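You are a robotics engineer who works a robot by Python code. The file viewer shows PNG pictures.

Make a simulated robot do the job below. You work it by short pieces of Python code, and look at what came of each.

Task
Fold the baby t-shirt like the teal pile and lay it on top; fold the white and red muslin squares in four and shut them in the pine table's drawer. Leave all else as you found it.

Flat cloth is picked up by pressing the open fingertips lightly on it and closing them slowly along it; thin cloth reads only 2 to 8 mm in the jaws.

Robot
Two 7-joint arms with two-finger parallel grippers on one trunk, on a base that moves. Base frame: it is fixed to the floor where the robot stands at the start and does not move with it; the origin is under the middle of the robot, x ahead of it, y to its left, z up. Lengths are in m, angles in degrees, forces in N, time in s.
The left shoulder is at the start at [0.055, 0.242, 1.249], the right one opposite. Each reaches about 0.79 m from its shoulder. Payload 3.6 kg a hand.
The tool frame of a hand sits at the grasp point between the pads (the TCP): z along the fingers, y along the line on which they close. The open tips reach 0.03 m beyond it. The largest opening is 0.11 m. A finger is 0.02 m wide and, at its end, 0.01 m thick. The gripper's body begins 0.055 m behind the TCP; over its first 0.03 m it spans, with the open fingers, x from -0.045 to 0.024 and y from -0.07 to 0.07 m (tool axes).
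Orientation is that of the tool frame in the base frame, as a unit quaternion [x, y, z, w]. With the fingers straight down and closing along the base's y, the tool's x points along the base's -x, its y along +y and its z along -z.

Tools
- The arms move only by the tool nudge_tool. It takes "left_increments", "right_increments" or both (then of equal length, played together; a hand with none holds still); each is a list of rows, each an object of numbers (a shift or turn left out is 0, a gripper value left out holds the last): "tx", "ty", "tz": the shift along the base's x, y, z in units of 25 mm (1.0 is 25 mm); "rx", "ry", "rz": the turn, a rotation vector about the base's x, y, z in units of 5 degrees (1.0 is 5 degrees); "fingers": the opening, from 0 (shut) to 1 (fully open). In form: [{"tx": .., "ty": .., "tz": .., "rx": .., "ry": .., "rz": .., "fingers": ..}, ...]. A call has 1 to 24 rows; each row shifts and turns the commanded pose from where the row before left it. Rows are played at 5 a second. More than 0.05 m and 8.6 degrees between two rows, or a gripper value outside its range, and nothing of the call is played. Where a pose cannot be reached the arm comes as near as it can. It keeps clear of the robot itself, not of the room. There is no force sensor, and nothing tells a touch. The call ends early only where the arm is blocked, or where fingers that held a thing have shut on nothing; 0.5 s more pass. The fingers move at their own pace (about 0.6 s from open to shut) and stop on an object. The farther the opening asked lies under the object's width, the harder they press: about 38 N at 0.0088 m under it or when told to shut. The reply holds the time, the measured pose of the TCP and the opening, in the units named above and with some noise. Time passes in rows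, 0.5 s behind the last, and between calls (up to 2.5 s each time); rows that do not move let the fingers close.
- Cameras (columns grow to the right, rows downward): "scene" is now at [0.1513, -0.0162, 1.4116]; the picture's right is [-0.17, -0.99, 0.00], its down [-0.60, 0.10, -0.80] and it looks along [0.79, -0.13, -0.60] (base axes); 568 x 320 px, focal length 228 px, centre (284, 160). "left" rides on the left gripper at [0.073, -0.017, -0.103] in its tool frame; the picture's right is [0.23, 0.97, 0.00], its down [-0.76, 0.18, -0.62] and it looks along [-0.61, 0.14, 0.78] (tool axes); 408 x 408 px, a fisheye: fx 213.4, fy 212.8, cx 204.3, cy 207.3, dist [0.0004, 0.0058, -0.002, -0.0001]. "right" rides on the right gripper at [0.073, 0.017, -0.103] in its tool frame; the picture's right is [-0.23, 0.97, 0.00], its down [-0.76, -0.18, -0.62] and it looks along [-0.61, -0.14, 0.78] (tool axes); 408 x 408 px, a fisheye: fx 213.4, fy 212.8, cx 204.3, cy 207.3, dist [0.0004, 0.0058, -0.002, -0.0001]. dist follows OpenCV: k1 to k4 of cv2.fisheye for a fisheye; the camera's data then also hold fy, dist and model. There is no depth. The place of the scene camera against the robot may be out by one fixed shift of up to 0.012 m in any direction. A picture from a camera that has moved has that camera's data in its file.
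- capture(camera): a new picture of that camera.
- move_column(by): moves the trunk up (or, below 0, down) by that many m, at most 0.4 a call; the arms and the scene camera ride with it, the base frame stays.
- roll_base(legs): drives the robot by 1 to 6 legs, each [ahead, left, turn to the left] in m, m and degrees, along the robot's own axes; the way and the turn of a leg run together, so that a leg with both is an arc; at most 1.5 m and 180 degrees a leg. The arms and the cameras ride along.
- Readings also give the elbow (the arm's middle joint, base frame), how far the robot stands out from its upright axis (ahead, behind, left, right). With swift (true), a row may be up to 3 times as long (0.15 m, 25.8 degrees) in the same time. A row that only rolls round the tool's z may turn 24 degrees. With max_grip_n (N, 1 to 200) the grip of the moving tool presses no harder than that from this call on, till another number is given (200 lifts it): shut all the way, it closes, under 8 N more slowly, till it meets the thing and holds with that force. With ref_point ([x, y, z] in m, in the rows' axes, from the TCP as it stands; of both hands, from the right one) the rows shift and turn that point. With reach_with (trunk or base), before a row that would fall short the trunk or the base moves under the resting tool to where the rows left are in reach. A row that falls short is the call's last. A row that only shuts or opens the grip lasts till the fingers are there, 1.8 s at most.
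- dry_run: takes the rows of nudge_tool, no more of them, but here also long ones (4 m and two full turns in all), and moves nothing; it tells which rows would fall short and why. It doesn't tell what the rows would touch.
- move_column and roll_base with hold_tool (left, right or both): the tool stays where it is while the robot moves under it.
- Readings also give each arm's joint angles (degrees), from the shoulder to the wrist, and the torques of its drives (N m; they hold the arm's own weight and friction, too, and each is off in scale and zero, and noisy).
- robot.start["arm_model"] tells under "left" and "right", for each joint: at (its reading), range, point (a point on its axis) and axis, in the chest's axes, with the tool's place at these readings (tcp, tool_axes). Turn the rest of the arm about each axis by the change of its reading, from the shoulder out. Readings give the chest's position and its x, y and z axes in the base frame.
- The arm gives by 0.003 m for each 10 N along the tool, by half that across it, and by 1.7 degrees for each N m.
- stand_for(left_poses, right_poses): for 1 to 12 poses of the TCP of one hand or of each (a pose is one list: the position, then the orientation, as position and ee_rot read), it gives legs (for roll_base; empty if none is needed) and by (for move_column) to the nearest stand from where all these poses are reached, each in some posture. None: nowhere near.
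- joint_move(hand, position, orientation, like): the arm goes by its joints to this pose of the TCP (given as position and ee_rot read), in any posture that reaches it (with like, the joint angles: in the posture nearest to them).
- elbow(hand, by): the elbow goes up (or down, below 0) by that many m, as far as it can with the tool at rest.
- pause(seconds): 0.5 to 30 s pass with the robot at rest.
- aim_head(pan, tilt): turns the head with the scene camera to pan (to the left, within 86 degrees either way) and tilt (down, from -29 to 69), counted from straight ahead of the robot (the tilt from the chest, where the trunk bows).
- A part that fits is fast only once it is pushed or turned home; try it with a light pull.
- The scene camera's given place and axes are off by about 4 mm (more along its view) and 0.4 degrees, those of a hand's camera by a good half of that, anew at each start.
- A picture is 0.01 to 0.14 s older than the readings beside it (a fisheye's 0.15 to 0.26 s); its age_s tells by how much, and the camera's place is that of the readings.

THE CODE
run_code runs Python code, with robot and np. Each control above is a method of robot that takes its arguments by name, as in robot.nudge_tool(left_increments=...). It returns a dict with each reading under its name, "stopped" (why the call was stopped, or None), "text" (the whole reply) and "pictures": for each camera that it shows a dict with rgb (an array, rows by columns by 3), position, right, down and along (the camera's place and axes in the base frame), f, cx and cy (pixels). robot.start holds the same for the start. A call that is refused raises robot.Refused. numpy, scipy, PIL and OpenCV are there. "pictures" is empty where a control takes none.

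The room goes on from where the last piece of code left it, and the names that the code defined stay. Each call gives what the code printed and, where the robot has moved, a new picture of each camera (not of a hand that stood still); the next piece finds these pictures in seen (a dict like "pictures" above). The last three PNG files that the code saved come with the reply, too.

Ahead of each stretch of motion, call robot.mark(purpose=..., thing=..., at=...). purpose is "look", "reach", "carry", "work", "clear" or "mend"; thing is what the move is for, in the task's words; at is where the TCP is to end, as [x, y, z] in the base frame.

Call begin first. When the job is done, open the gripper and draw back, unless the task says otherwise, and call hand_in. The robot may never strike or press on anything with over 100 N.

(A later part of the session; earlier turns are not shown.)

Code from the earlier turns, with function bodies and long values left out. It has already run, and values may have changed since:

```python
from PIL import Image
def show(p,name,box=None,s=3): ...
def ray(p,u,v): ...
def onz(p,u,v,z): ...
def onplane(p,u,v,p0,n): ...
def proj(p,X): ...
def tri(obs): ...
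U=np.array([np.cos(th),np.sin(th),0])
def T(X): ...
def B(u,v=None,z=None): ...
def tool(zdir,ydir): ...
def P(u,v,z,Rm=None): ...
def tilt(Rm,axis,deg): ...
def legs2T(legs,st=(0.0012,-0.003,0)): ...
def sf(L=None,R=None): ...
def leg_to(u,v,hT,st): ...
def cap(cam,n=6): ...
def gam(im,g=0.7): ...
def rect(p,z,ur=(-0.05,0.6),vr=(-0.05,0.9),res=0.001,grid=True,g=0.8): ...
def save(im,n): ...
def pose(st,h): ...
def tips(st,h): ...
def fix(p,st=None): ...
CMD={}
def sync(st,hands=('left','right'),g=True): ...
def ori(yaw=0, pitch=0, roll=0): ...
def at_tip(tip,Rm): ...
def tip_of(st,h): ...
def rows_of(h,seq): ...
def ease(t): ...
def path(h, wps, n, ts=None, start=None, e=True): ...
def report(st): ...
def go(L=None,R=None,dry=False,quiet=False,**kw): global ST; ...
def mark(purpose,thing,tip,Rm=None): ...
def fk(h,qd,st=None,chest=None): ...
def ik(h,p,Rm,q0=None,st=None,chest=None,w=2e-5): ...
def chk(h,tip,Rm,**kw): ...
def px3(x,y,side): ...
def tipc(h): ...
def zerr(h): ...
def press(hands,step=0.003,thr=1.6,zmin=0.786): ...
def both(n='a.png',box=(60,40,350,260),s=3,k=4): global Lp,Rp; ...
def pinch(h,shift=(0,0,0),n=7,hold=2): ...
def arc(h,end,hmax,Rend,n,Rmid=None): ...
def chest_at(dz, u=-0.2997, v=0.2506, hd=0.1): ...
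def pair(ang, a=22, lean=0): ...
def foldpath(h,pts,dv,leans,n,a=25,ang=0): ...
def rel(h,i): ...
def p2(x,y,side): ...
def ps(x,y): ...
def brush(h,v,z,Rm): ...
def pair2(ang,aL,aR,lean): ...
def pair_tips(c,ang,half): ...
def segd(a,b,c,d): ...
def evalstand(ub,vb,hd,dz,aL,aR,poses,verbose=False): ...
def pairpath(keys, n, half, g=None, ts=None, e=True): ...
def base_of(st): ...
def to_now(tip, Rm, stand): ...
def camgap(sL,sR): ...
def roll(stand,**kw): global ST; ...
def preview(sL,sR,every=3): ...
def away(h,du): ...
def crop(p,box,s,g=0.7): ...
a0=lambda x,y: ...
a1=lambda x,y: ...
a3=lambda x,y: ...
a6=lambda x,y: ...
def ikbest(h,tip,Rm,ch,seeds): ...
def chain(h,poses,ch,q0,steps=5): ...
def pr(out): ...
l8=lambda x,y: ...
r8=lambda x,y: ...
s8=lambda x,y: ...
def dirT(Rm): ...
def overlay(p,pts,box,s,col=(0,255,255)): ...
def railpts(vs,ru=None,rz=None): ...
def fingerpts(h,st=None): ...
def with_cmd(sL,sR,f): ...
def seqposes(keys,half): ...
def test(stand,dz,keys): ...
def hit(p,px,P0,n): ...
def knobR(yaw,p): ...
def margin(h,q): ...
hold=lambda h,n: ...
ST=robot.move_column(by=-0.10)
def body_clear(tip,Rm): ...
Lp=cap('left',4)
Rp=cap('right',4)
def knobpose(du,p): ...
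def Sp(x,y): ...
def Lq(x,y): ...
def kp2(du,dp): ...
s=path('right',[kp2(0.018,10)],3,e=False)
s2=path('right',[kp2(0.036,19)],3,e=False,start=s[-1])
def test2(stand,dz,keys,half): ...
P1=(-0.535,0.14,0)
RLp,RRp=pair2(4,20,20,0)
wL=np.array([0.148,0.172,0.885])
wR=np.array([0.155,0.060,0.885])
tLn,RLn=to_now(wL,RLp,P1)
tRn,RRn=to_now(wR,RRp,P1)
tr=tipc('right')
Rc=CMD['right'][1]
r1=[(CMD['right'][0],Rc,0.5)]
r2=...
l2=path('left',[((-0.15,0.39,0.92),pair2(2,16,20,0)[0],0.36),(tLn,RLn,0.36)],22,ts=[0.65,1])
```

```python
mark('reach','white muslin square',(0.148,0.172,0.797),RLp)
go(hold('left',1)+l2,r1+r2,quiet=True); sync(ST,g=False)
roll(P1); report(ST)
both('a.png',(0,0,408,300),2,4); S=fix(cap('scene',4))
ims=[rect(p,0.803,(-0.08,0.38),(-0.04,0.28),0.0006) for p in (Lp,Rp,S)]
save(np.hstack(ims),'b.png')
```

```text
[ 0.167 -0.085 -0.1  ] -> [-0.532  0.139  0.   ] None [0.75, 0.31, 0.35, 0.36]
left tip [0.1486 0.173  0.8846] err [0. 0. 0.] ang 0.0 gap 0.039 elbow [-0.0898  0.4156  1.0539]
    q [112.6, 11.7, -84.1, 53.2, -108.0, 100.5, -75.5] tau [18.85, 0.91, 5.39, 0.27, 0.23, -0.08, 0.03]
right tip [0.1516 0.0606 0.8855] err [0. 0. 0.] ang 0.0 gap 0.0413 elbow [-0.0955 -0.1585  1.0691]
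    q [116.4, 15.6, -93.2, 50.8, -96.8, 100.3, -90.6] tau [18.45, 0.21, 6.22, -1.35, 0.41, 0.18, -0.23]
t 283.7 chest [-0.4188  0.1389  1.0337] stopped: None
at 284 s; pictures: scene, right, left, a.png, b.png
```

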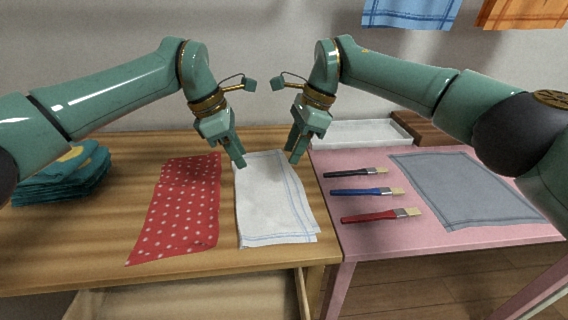

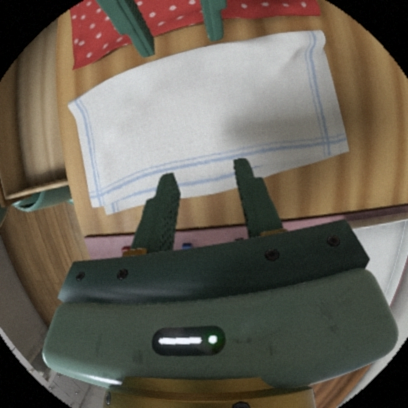

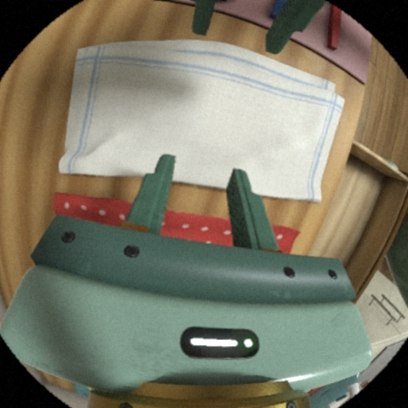

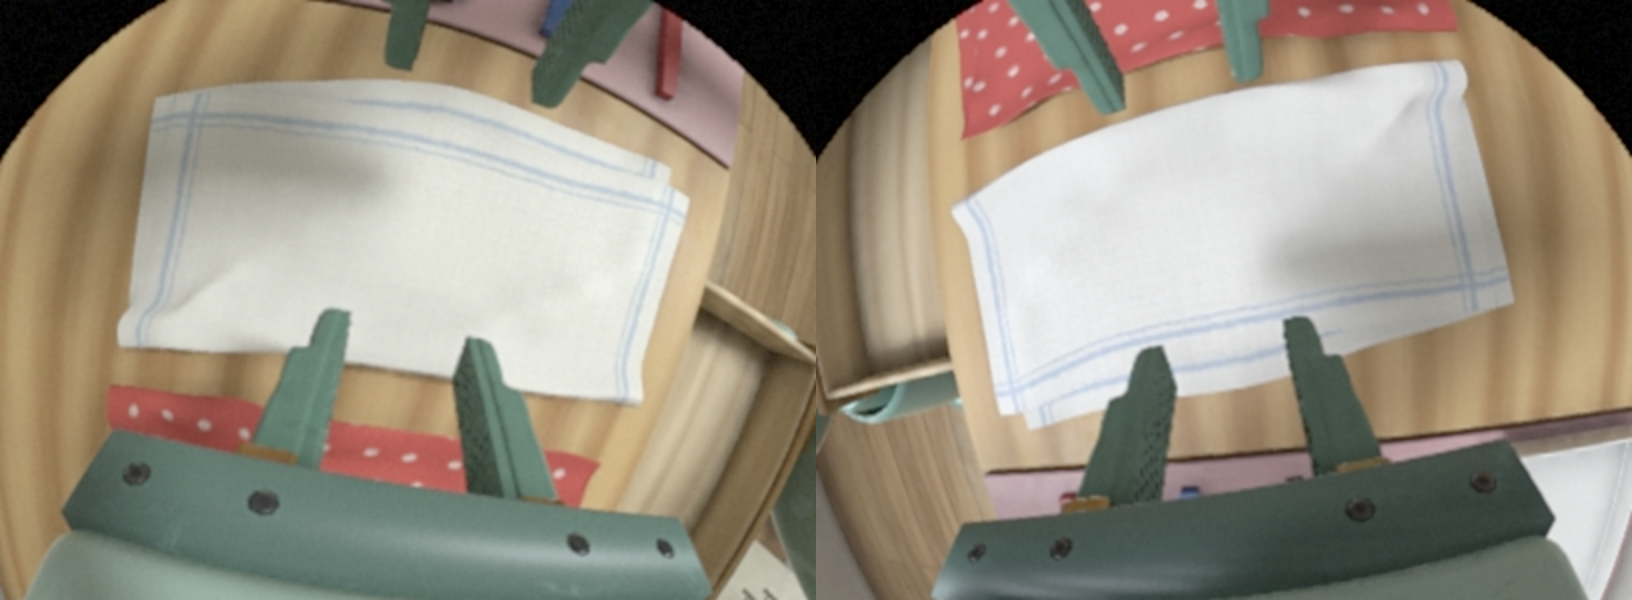

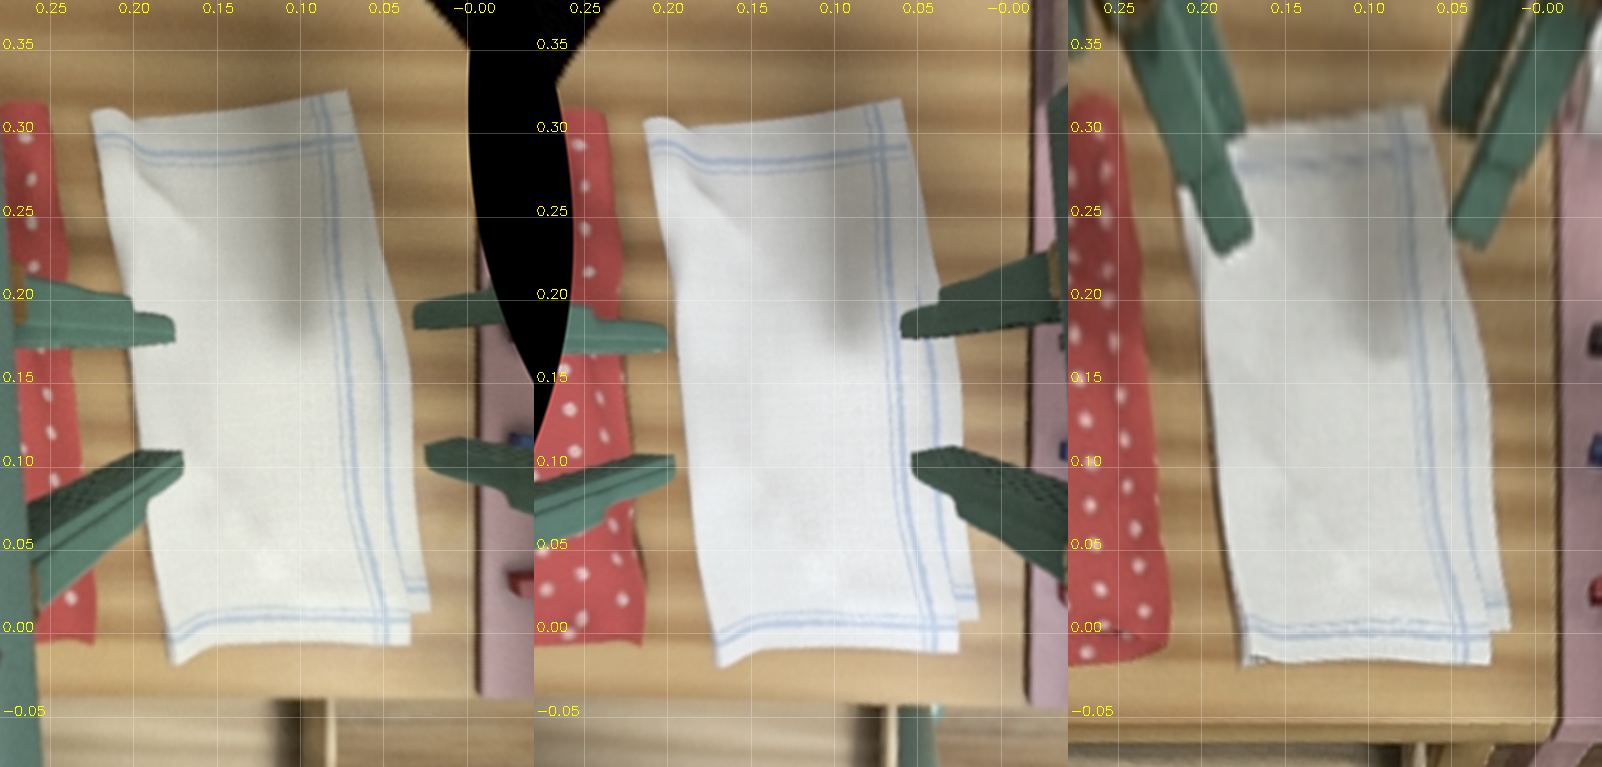

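```python
RLp,RRp=pair2(6,20,20,0)
sL=path('left',[((0.145,0.178,0.807),RLp,0.37)],6); sR=path('right',[((0.157,0.061,0.807),RRp,0.37)],6)
go(sL,sR,quiet=True); print(zerr('left'),zerr('right'),ST['left_joint torques'],ST['right_joint torques'])
z0={h:zerr(h) for h in CMD}
def press2(hs,z0,step=0.002,thr=1.5,zmin=0.794):
    hs=list(hs)
    while hs:
        a={h:path(h,[(tipc(h)-[0,0,step],None,None)],1) for h in hs}
        go(a.get('left'),a.get('right'),quiet=True)
        print([(h,round(float(tipc(h)[2]),4),round(float(zerr(h)-z0[h]),1),ST[h+'_joint torques'][:4]) for h in hs])
        hs=[h for h in hs if zerr(h)-z0[h]<thr and tipc(h)[2]-step>=zmin-1e-6]
press2(['left','right'],{h:min(z0[h],0.2) for h in CMD},step=0.003,thr=1.5)
both('a.png',(100,80,320,260),4,4)
```

```text
0.10922137642277452 0.3092213764227525 [18.84, 0.95, 5.72, 0.29, 0.17, -0.11, 0.02] [18.92, -0.1, 5.54, -0.57, 0.52, 0.22, -0.22]
[('left', 0.804, 0.1, [19.0, 0.85, 5.36, 0.42]), ('right', 0.804, 0.1, [19.09, 1.05, 6.02, -0.03])]
[('left', 0.801, 0.9, [17.57, 1.32, 5.07, 0.32]), ('right', 0.801, 1.0, [17.68, 0.45, 5.05, -0.36])]
[('left', 0.798, 2.6, [14.93, 1.57, 3.83, 0.27]), ('right', 0.798, 3.8, [14.39, 0.84, 3.58, -0.63])]
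at 288 s; pictures: scene, right, left, a.png
```

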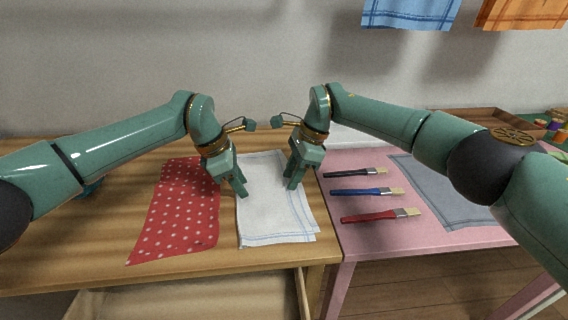

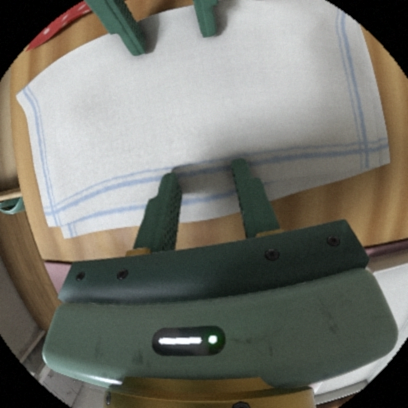

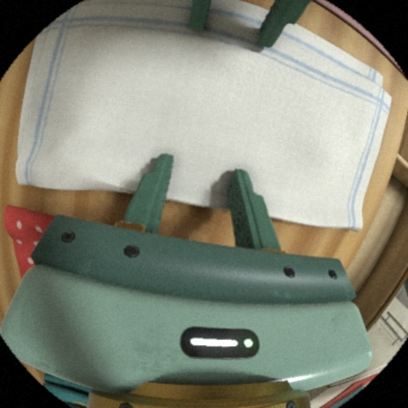

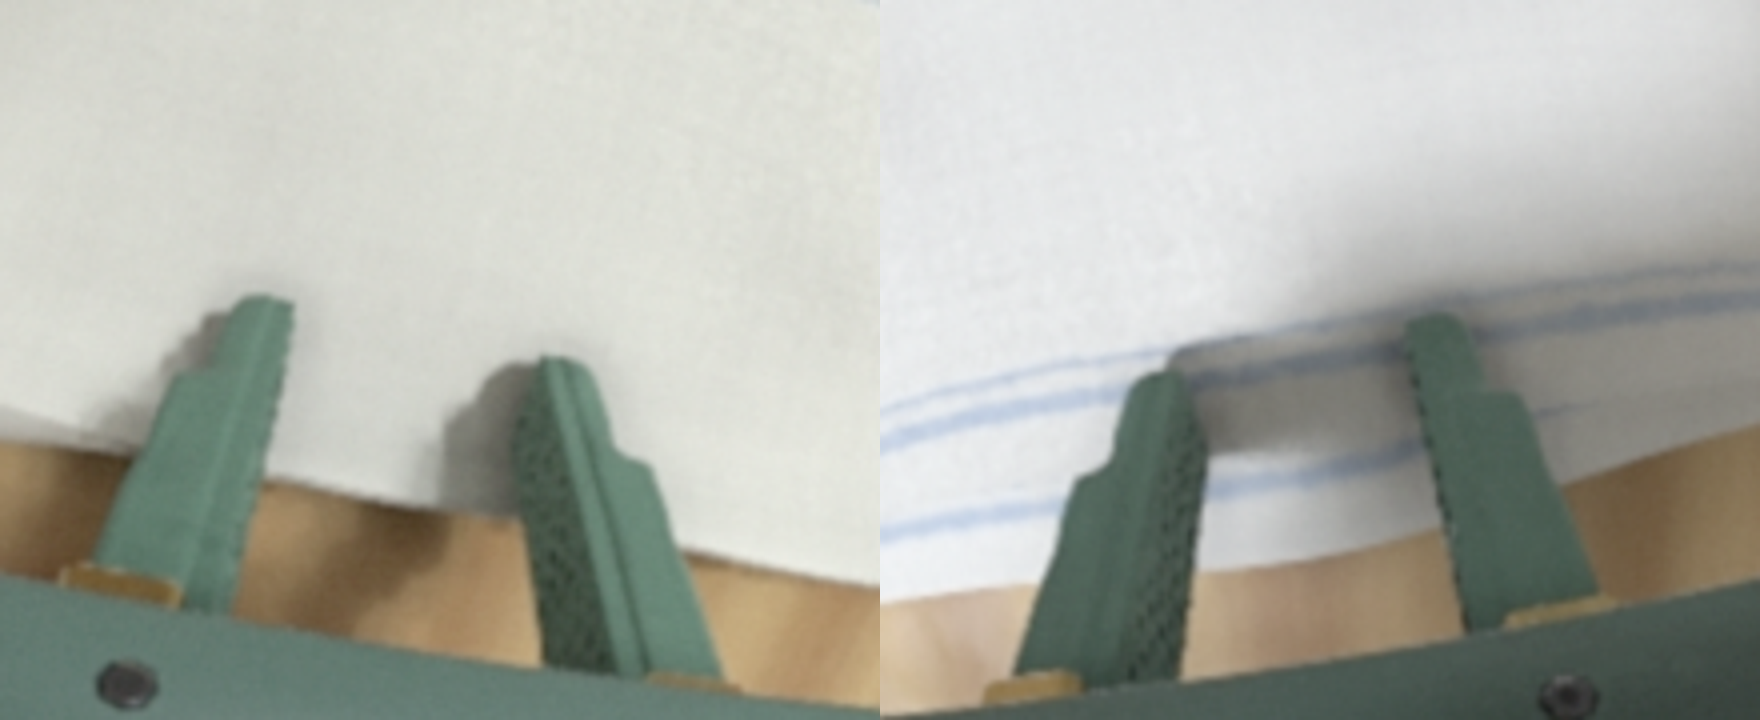

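```python
mark('work','white muslin square',(0.145,0.178,0.96),RLp)
go(pinch('left',n=9),pinch('right',(0,0,0.0008),n=9))
both('a.png',(100,80,320,260),4,4); S=fix(cap('scene',6))
save(np.array(Image.fromarray(gam(S['rgb'],1.2)).crop((200,130,350,260)).resize((1200,1040),Image.BICUBIC)),'s.png')
```

```text
left tip [0.1439 0.1777 0.8007] err [-1.1684 -0.2361  2.7092] ang 0.3 gap 0.0019 elbow [-0.0927  0.4313  1.004 ]
    q [103.5, 14.6, -84.3, 58.7, -110.0, 90.5, -68.6] tau [15.79, 1.7, 3.85, -0.08, -0.53, 0.04, -0.02]
right tip [0.1555 0.0614 0.8023] err [-1.6124  0.3584  3.5092] ang 0.3 gap 0.0013 elbow [-0.0917 -0.1514  1.0239]
    q [108.0, 14.3, -93.7, 48.5, -97.4, 92.5, -91.9] tau [15.99, 1.29, 3.7, -1.06, -0.23, 0.07, -0.16]
t 292.4 chest [-0.4198  0.1389  1.0341] stopped: None
at 292 s; pictures: scene, right, left, a.png, s.png
```

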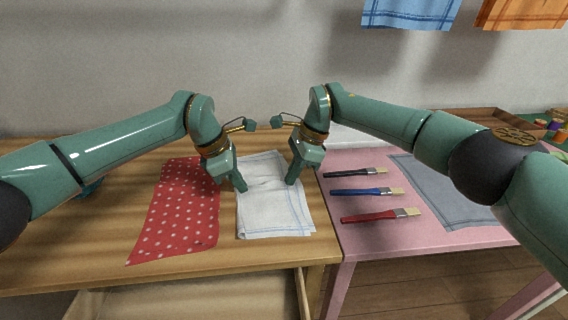

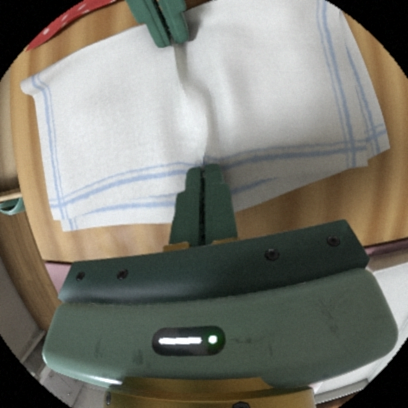

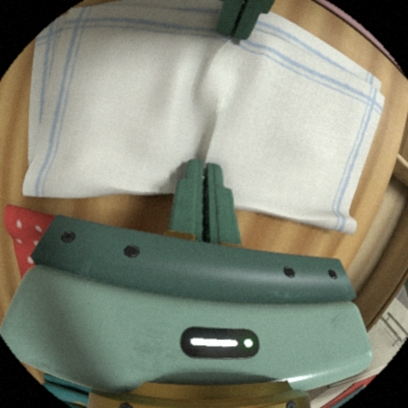

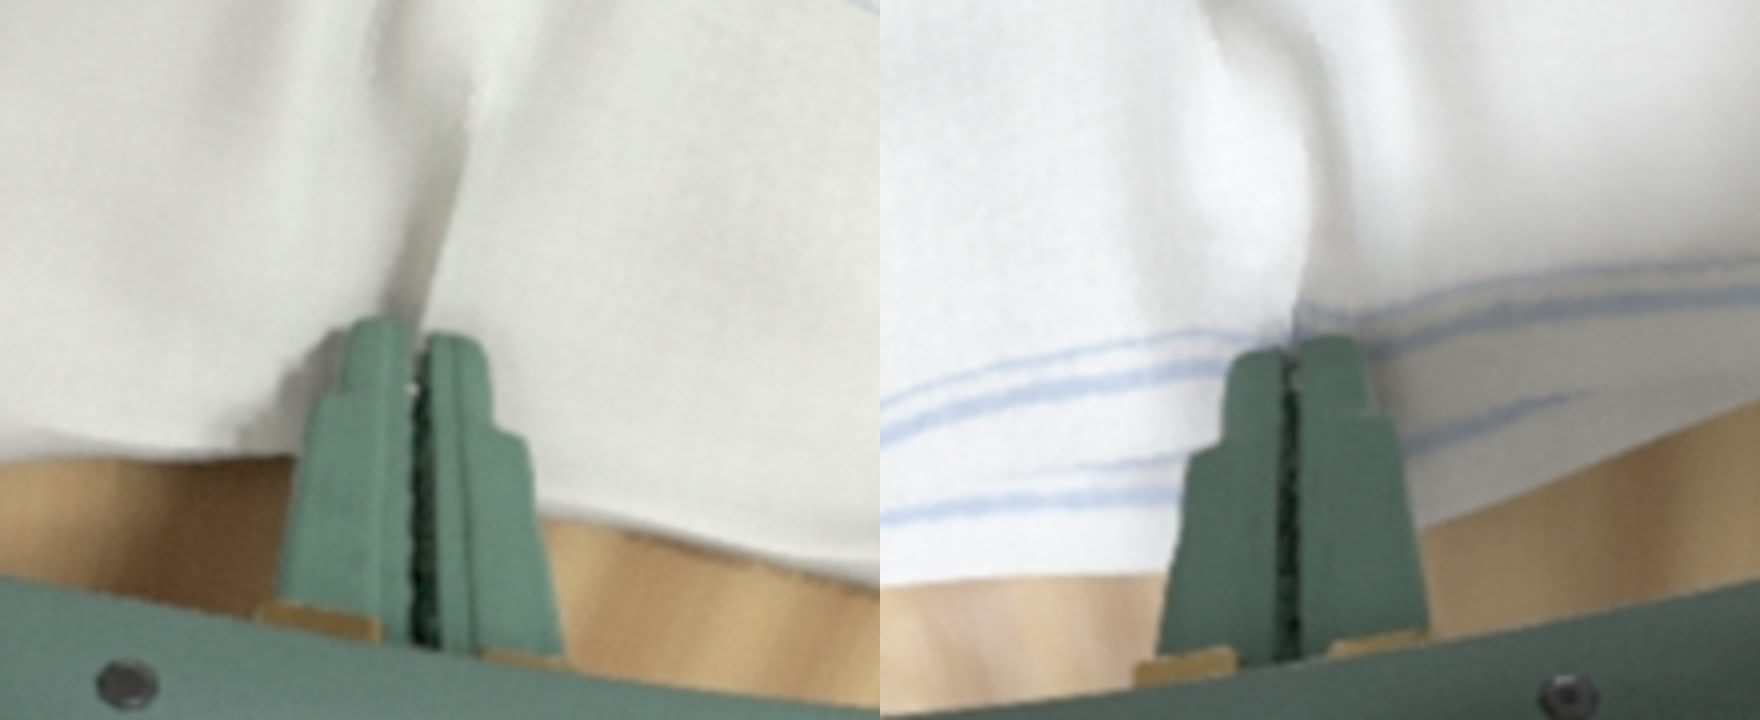

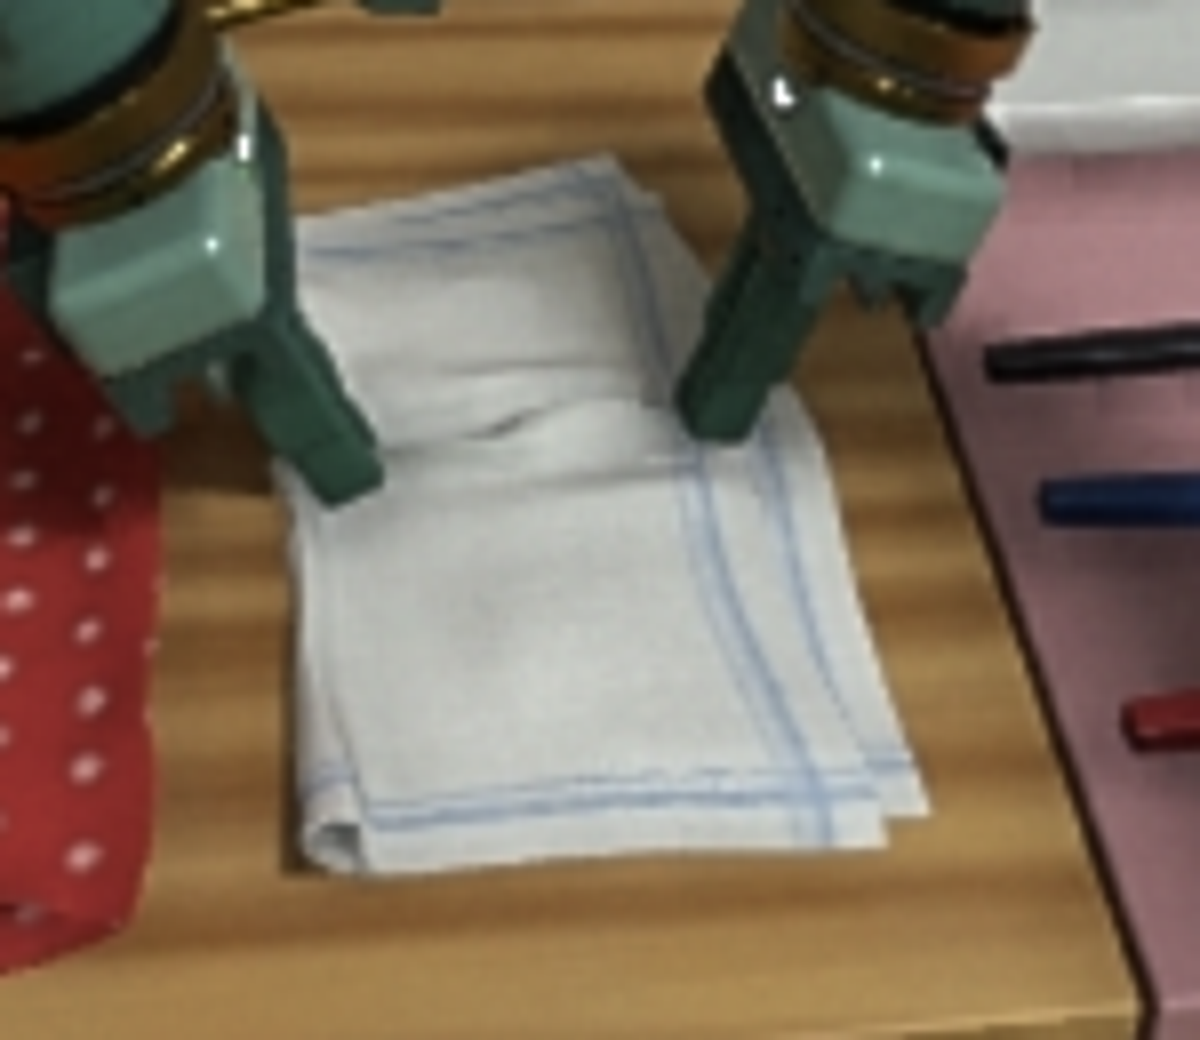

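```python
ims=[rect(p,0.803,(-0.08,0.38),(-0.04,0.28),0.0006,g=1.3) for p in (Lp,Rp,S)]
save(np.hstack(ims),'b.png')
```

```text
at 292 s; pictures: b.png
```

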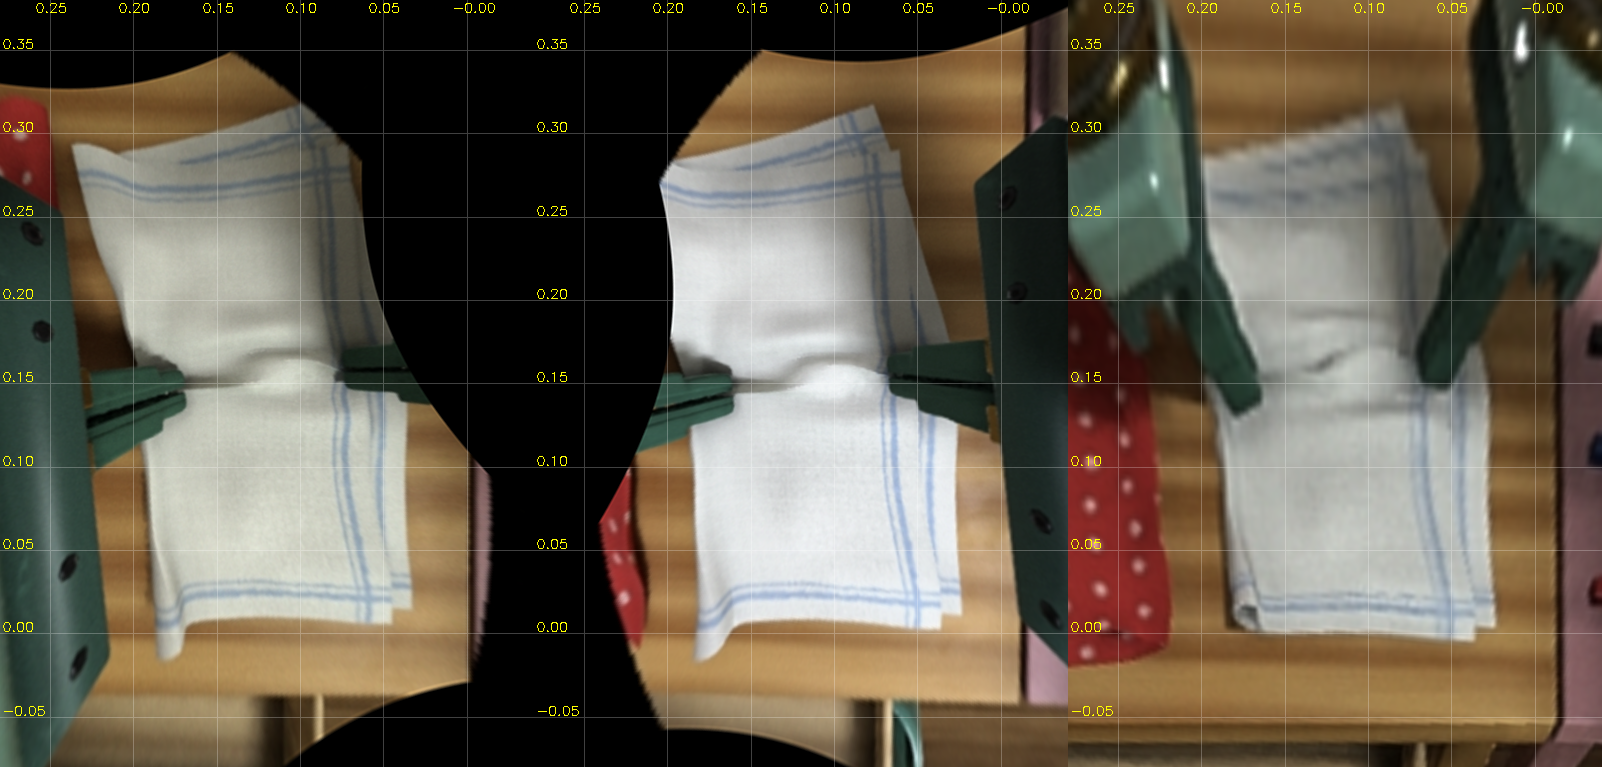

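```python
mark('mend','white muslin square (pinch both layers)',(0.157,0.041,0.799),RRp)
oL=path('left',[(tipc('left'),None,0.37)],6,e=False); oR=path('right',[(tipc('right'),None,0.37)],6,e=False)
uL=path('left',[(tipc('left')+[0,0.001,0.022],None,0.37)],3,start=oL[-1]); uR=path('right',[(tipc('right')+[0,-0.002,0.016],None,0.37)],3,start=oR[-1])
go(oL+[oL[-1]]+uL,oR+[oR[-1]]+uR)
Lp=cap('left',4); Rp=cap('right',4); S=fix(cap('scene',4))
ims=[rect(p,0.803,(-0.08,0.38),(-0.04,0.28),0.0006,g=1.3) for p in (Lp,Rp,S)]
save(np.hstack(ims),'b.png')
```

```text
left tip [0.1452 0.1787 0.8209] err [ 0.1589 -0.1738  0.9092] ang 0.2 gap 0.0403 elbow [-0.092   0.4317  1.0159]
    q [105.7, 14.7, -84.3, 58.6, -109.3, 92.6, -69.0] tau [18.25, 1.13, 6.08, 0.77, 0.19, -0.21, 0.06]
right tip [0.1567 0.0587 0.816 ] err [-0.3909 -0.3634  1.2092] ang 0.3 gap 0.0413 elbow [-0.0922 -0.1535  1.0321]
    q [109.5, 14.8, -93.7, 48.9, -97.2, 93.9, -92.3] tau [18.75, -0.22, 5.42, -0.9, 0.52, 0.28, -0.26]
t 295.2 chest [-0.4188  0.1391  1.0337] stopped: None
at 295 s; pictures: scene, right, left, b.png
```

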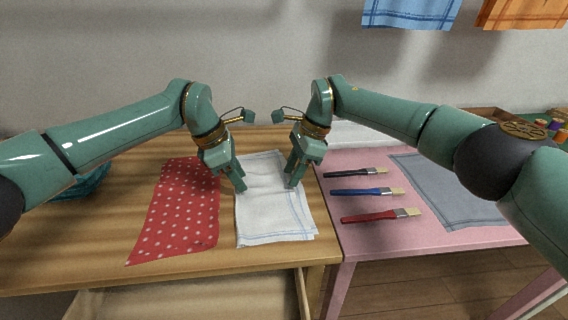

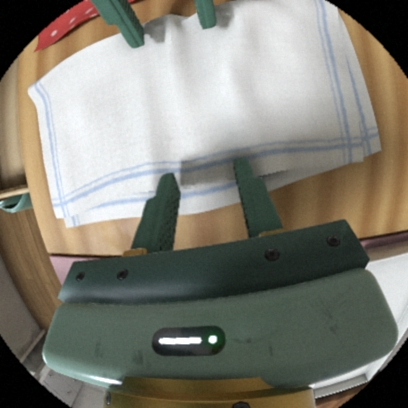

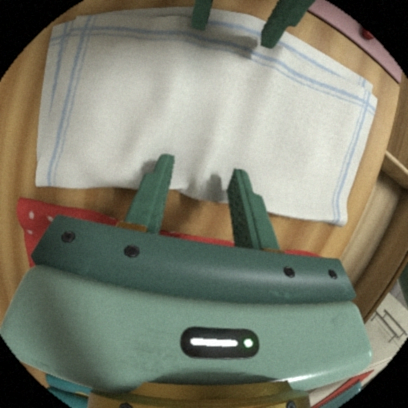

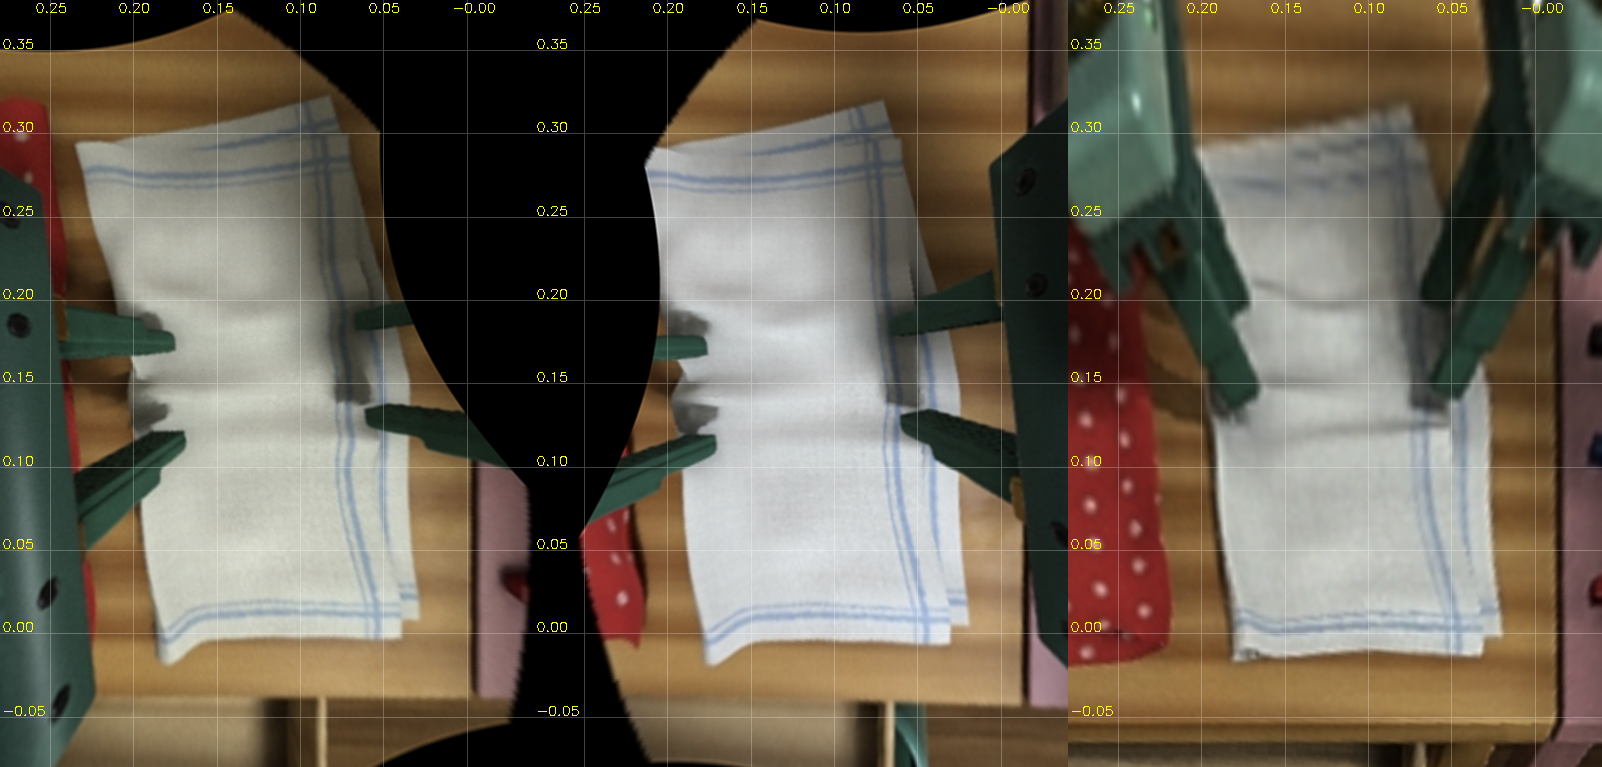

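```python
sL=path('left',[((0.144,0.186,0.812),RLp,0.41),((0.144,0.186,0.799),RLp,0.41)],5); sR=path('right',[((0.159,0.047,0.811),RRp,0.41),((0.159,0.046,0.7985),RRp,0.41)],5)
go(sL,sR,quiet=True); print(zerr('left'),zerr('right'),ST['left_joint torques'],ST['right_joint torques'])
both('a.png',(100,80,320,260),4,4)
```

```text
2.2092213764227653 3.209221376422655 [16.16, 0.93, 4.78, 0.82, 0.03, -0.18, 0.05] [15.09, -0.45, 4.23, -0.19, 0.23, 0.35, -0.27]
at 297 s; pictures: scene, right, left, a.png
```

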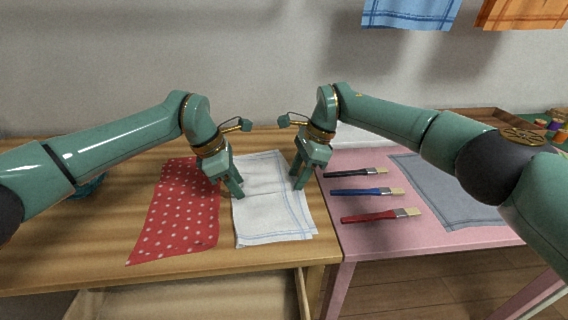

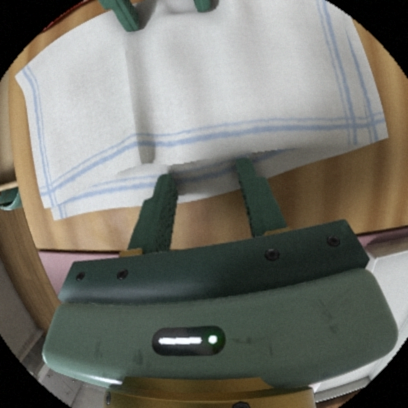

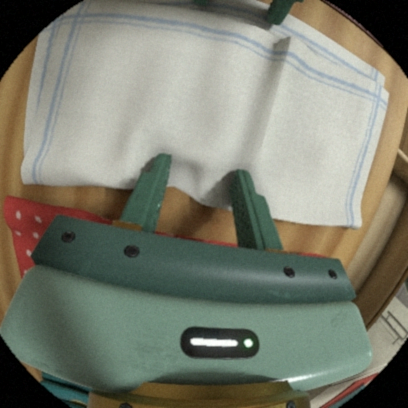

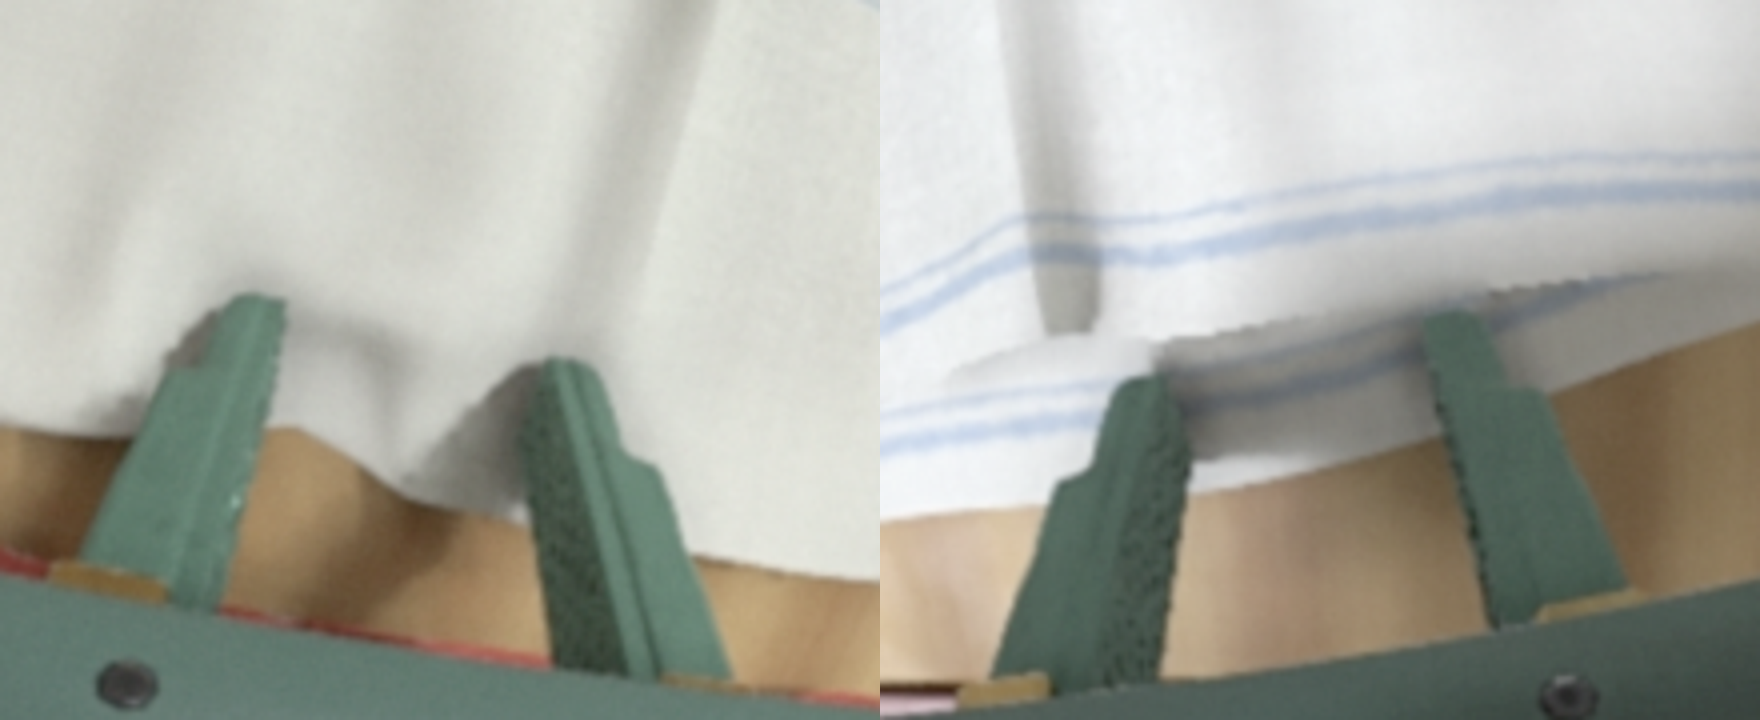

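```python
sR=path('right',[((0.159,0.0465,0.8065),None,None),((0.1585,0.053,0.8075),None,None),((0.1585,0.0535,0.7985),None,None)],5,e=False)
go(None,sR,quiet=True); print(zerr('left'),zerr('right'))
Rq=cap('right',4)
go(pinch('left',n=10),pinch('right',n=10))
both('a.png',(100,80,320,260),4,4); S=fix(cap('scene',6))
ims=[rect(p,0.803,(-0.08,0.38),(-0.04,0.28),0.0006,g=1.3) for p in (Rq,Rp,S)]
save(np.hstack(ims),'b.png')
save(np.array(Image.fromarray(gam(S['rgb'],1.2)).crop((200,130,350,260)).resize((1200,1040),Image.BICUBIC)),'s.png')
```

```text
1.8092213764226983 3.309221376422755
left tip [0.1436 0.186  0.8008] err [-0.4972  0.0448  1.8092] ang 0.4 gap 0.0019 elbow [-0.0945  0.4391  1.0039]
    q [103.6, 16.0, -84.5, 59.9, -109.7, 90.4, -68.4] tau [16.59, 1.11, 4.69, 0.52, -0.02, -0.14, 0.01]
right tip [0.158  0.0534 0.8017] err [-0.7194 -0.0361  3.2092] ang 0.5 gap 0.0019 elbow [-0.0922 -0.1545  1.0238]
    q [108.1, 14.8, -94.1, 48.2, -97.3, 92.8, -93.0] tau [15.57, -0.02, 4.5, -0.5, 0.02, 0.03, -0.21]
t 302.8 chest [-0.4198  0.1392  1.0339] stopped: None
at 303 s; pictures: scene, right, left, a.png, b.png, s.png
```

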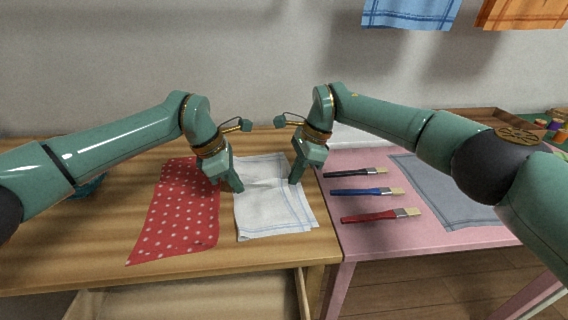

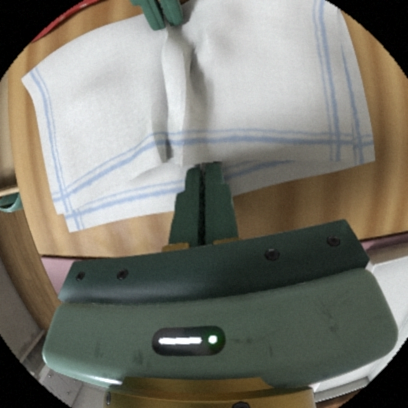

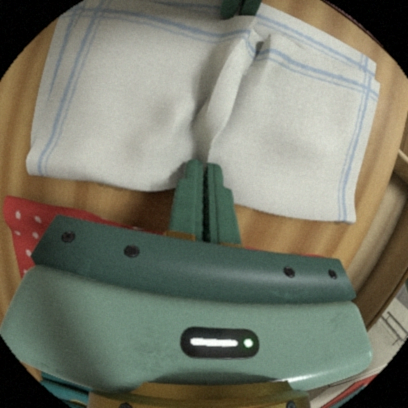

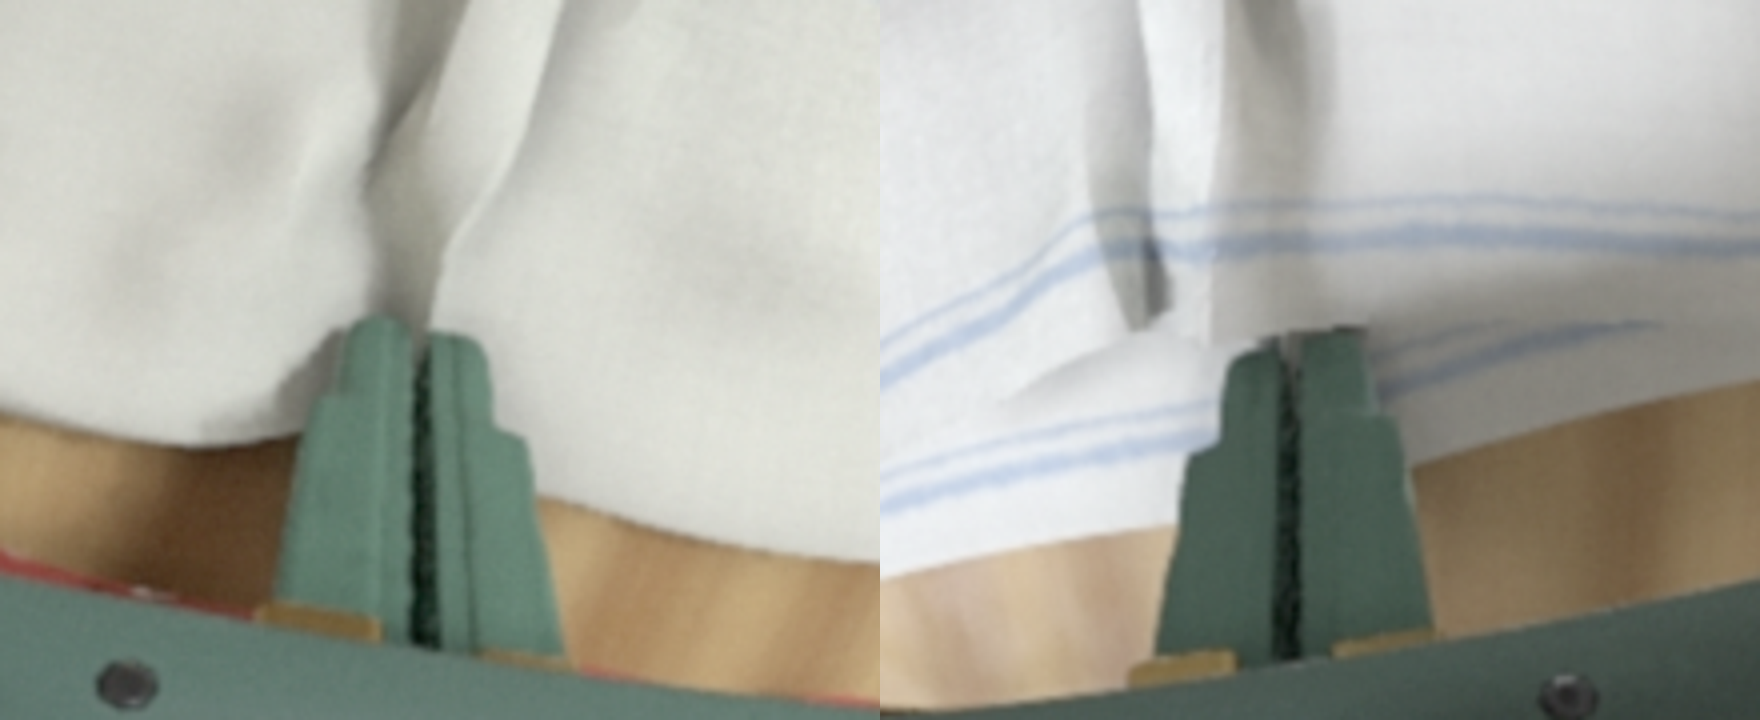

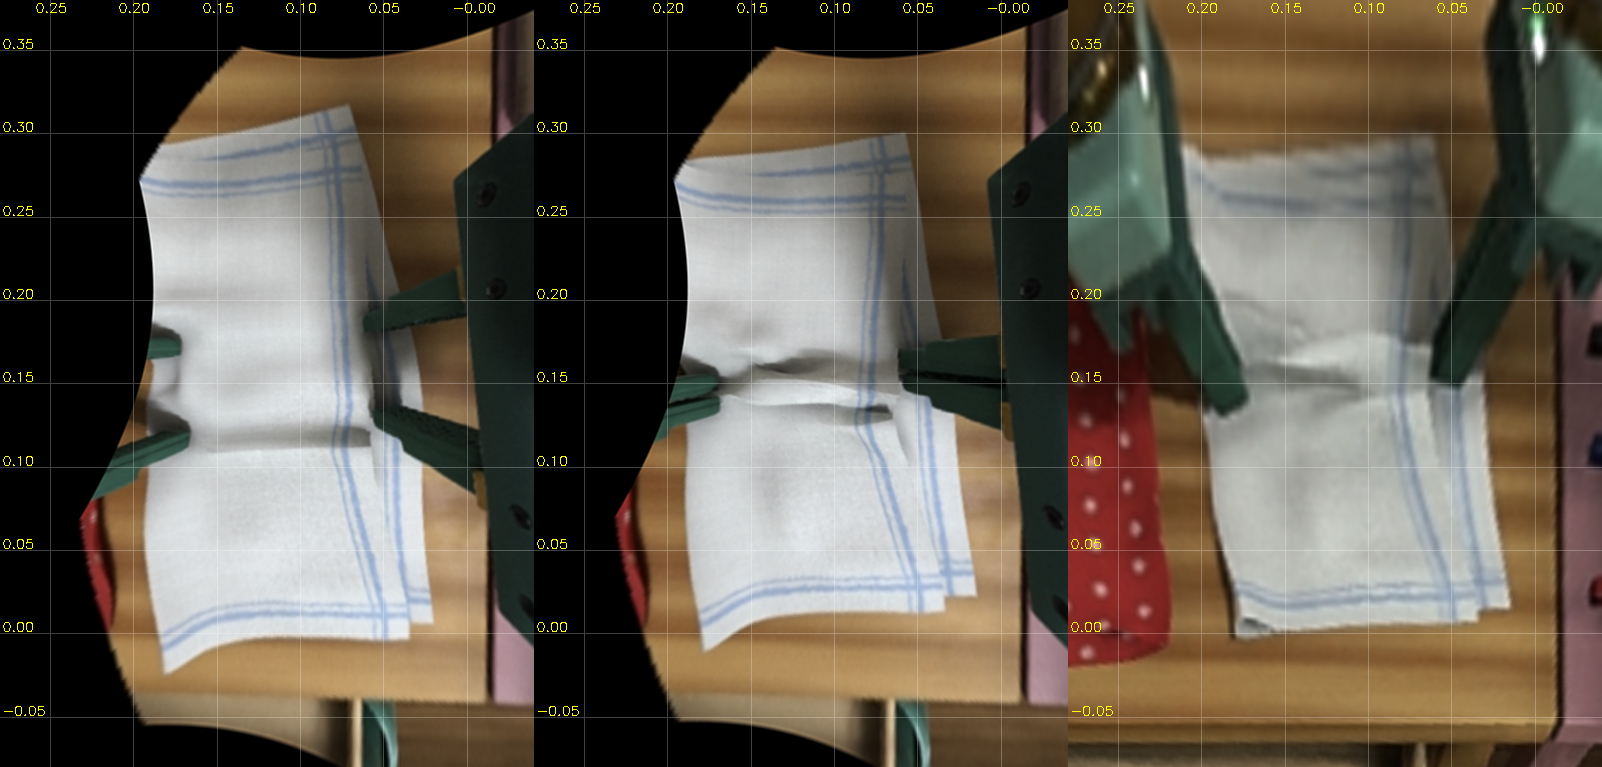

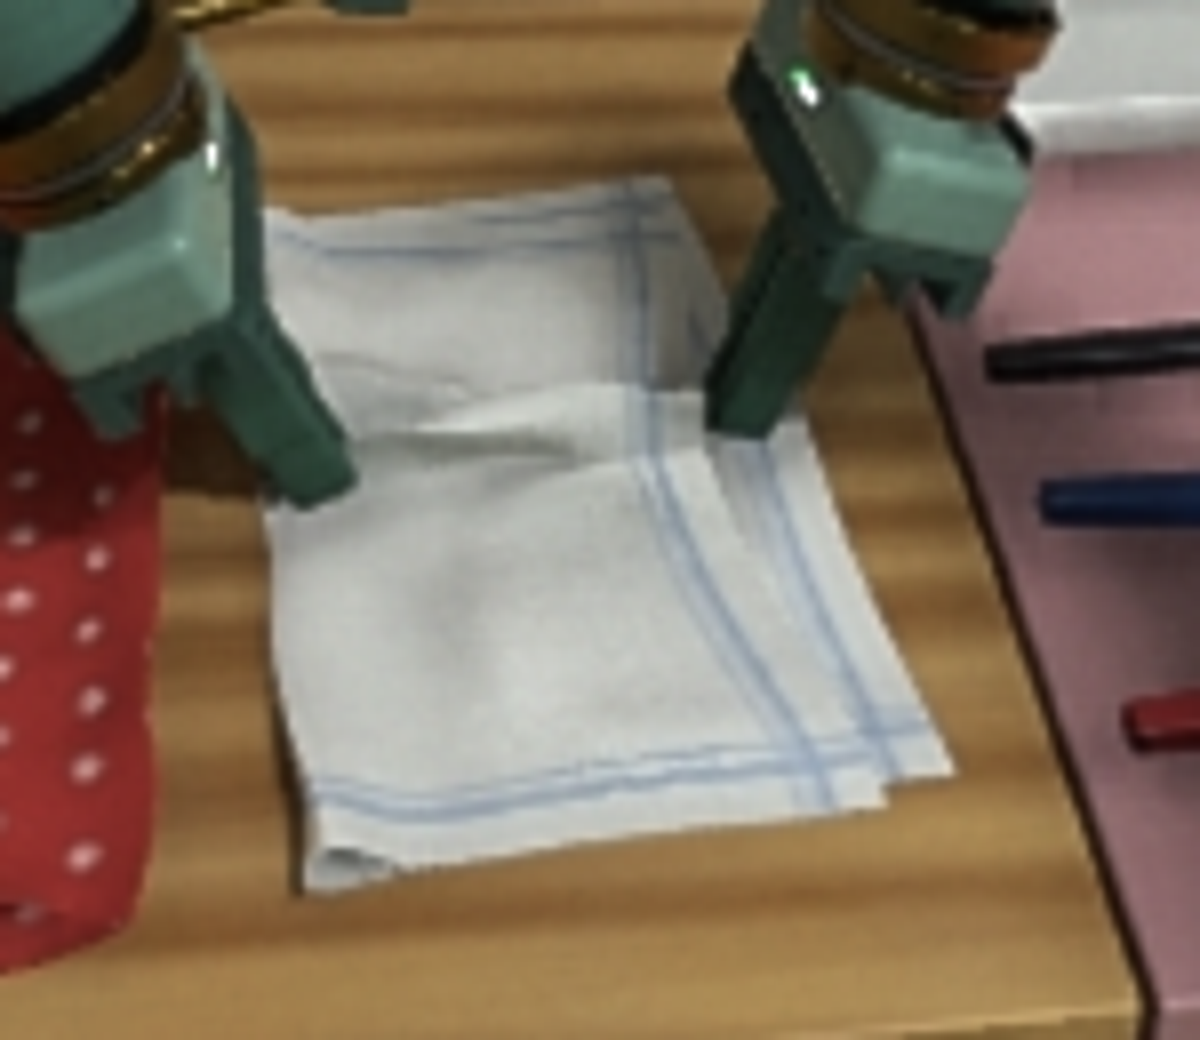

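```python
mark('work','white muslin square',(0.145,0.187,0.97),RLp)
sL=path('left',[(tipc('left')+[0,0.002,0.06],None,None)],5); sR=path('right',[(tipc('right')+[0,-0.002,0.06],None,None)],5)
go(sL,sR)
both('a.png',(0,0,408,300),2,4); S=fix(cap('scene',6))
save(np.array(Image.fromarray(gam(S['rgb'],1.2)).crop((200,120,350,250)).resize((1200,1040),Image.BICUBIC)),'s.png')
```

```text
left tip [0.1445 0.1881 0.8596] err [0.4127 0.2498 0.5092] ang 0.4 gap 0.0019 elbow [-0.0935  0.4393  1.0381]
    q [109.9, 16.1, -84.4, 59.5, -107.9, 96.3, -70.0] tau [18.55, 0.73, 5.54, -0.36, 0.11, -0.05, 0.01]
right tip [0.1574 0.0514 0.8591] err [-1.1746  0.0474  0.6092] ang 0.3 gap 0.0019 elbow [-0.094  -0.1561  1.0559]
    q [114.2, 15.0, -94.4, 48.3, -96.7, 98.9, -94.2] tau [18.93, 1.33, 5.76, -1.23, 0.2, -0.05, -0.13]
t 304.5 chest [-0.419   0.1393  1.0337] stopped: None
at 305 s; pictures: scene, right, left, a.png, s.png
```

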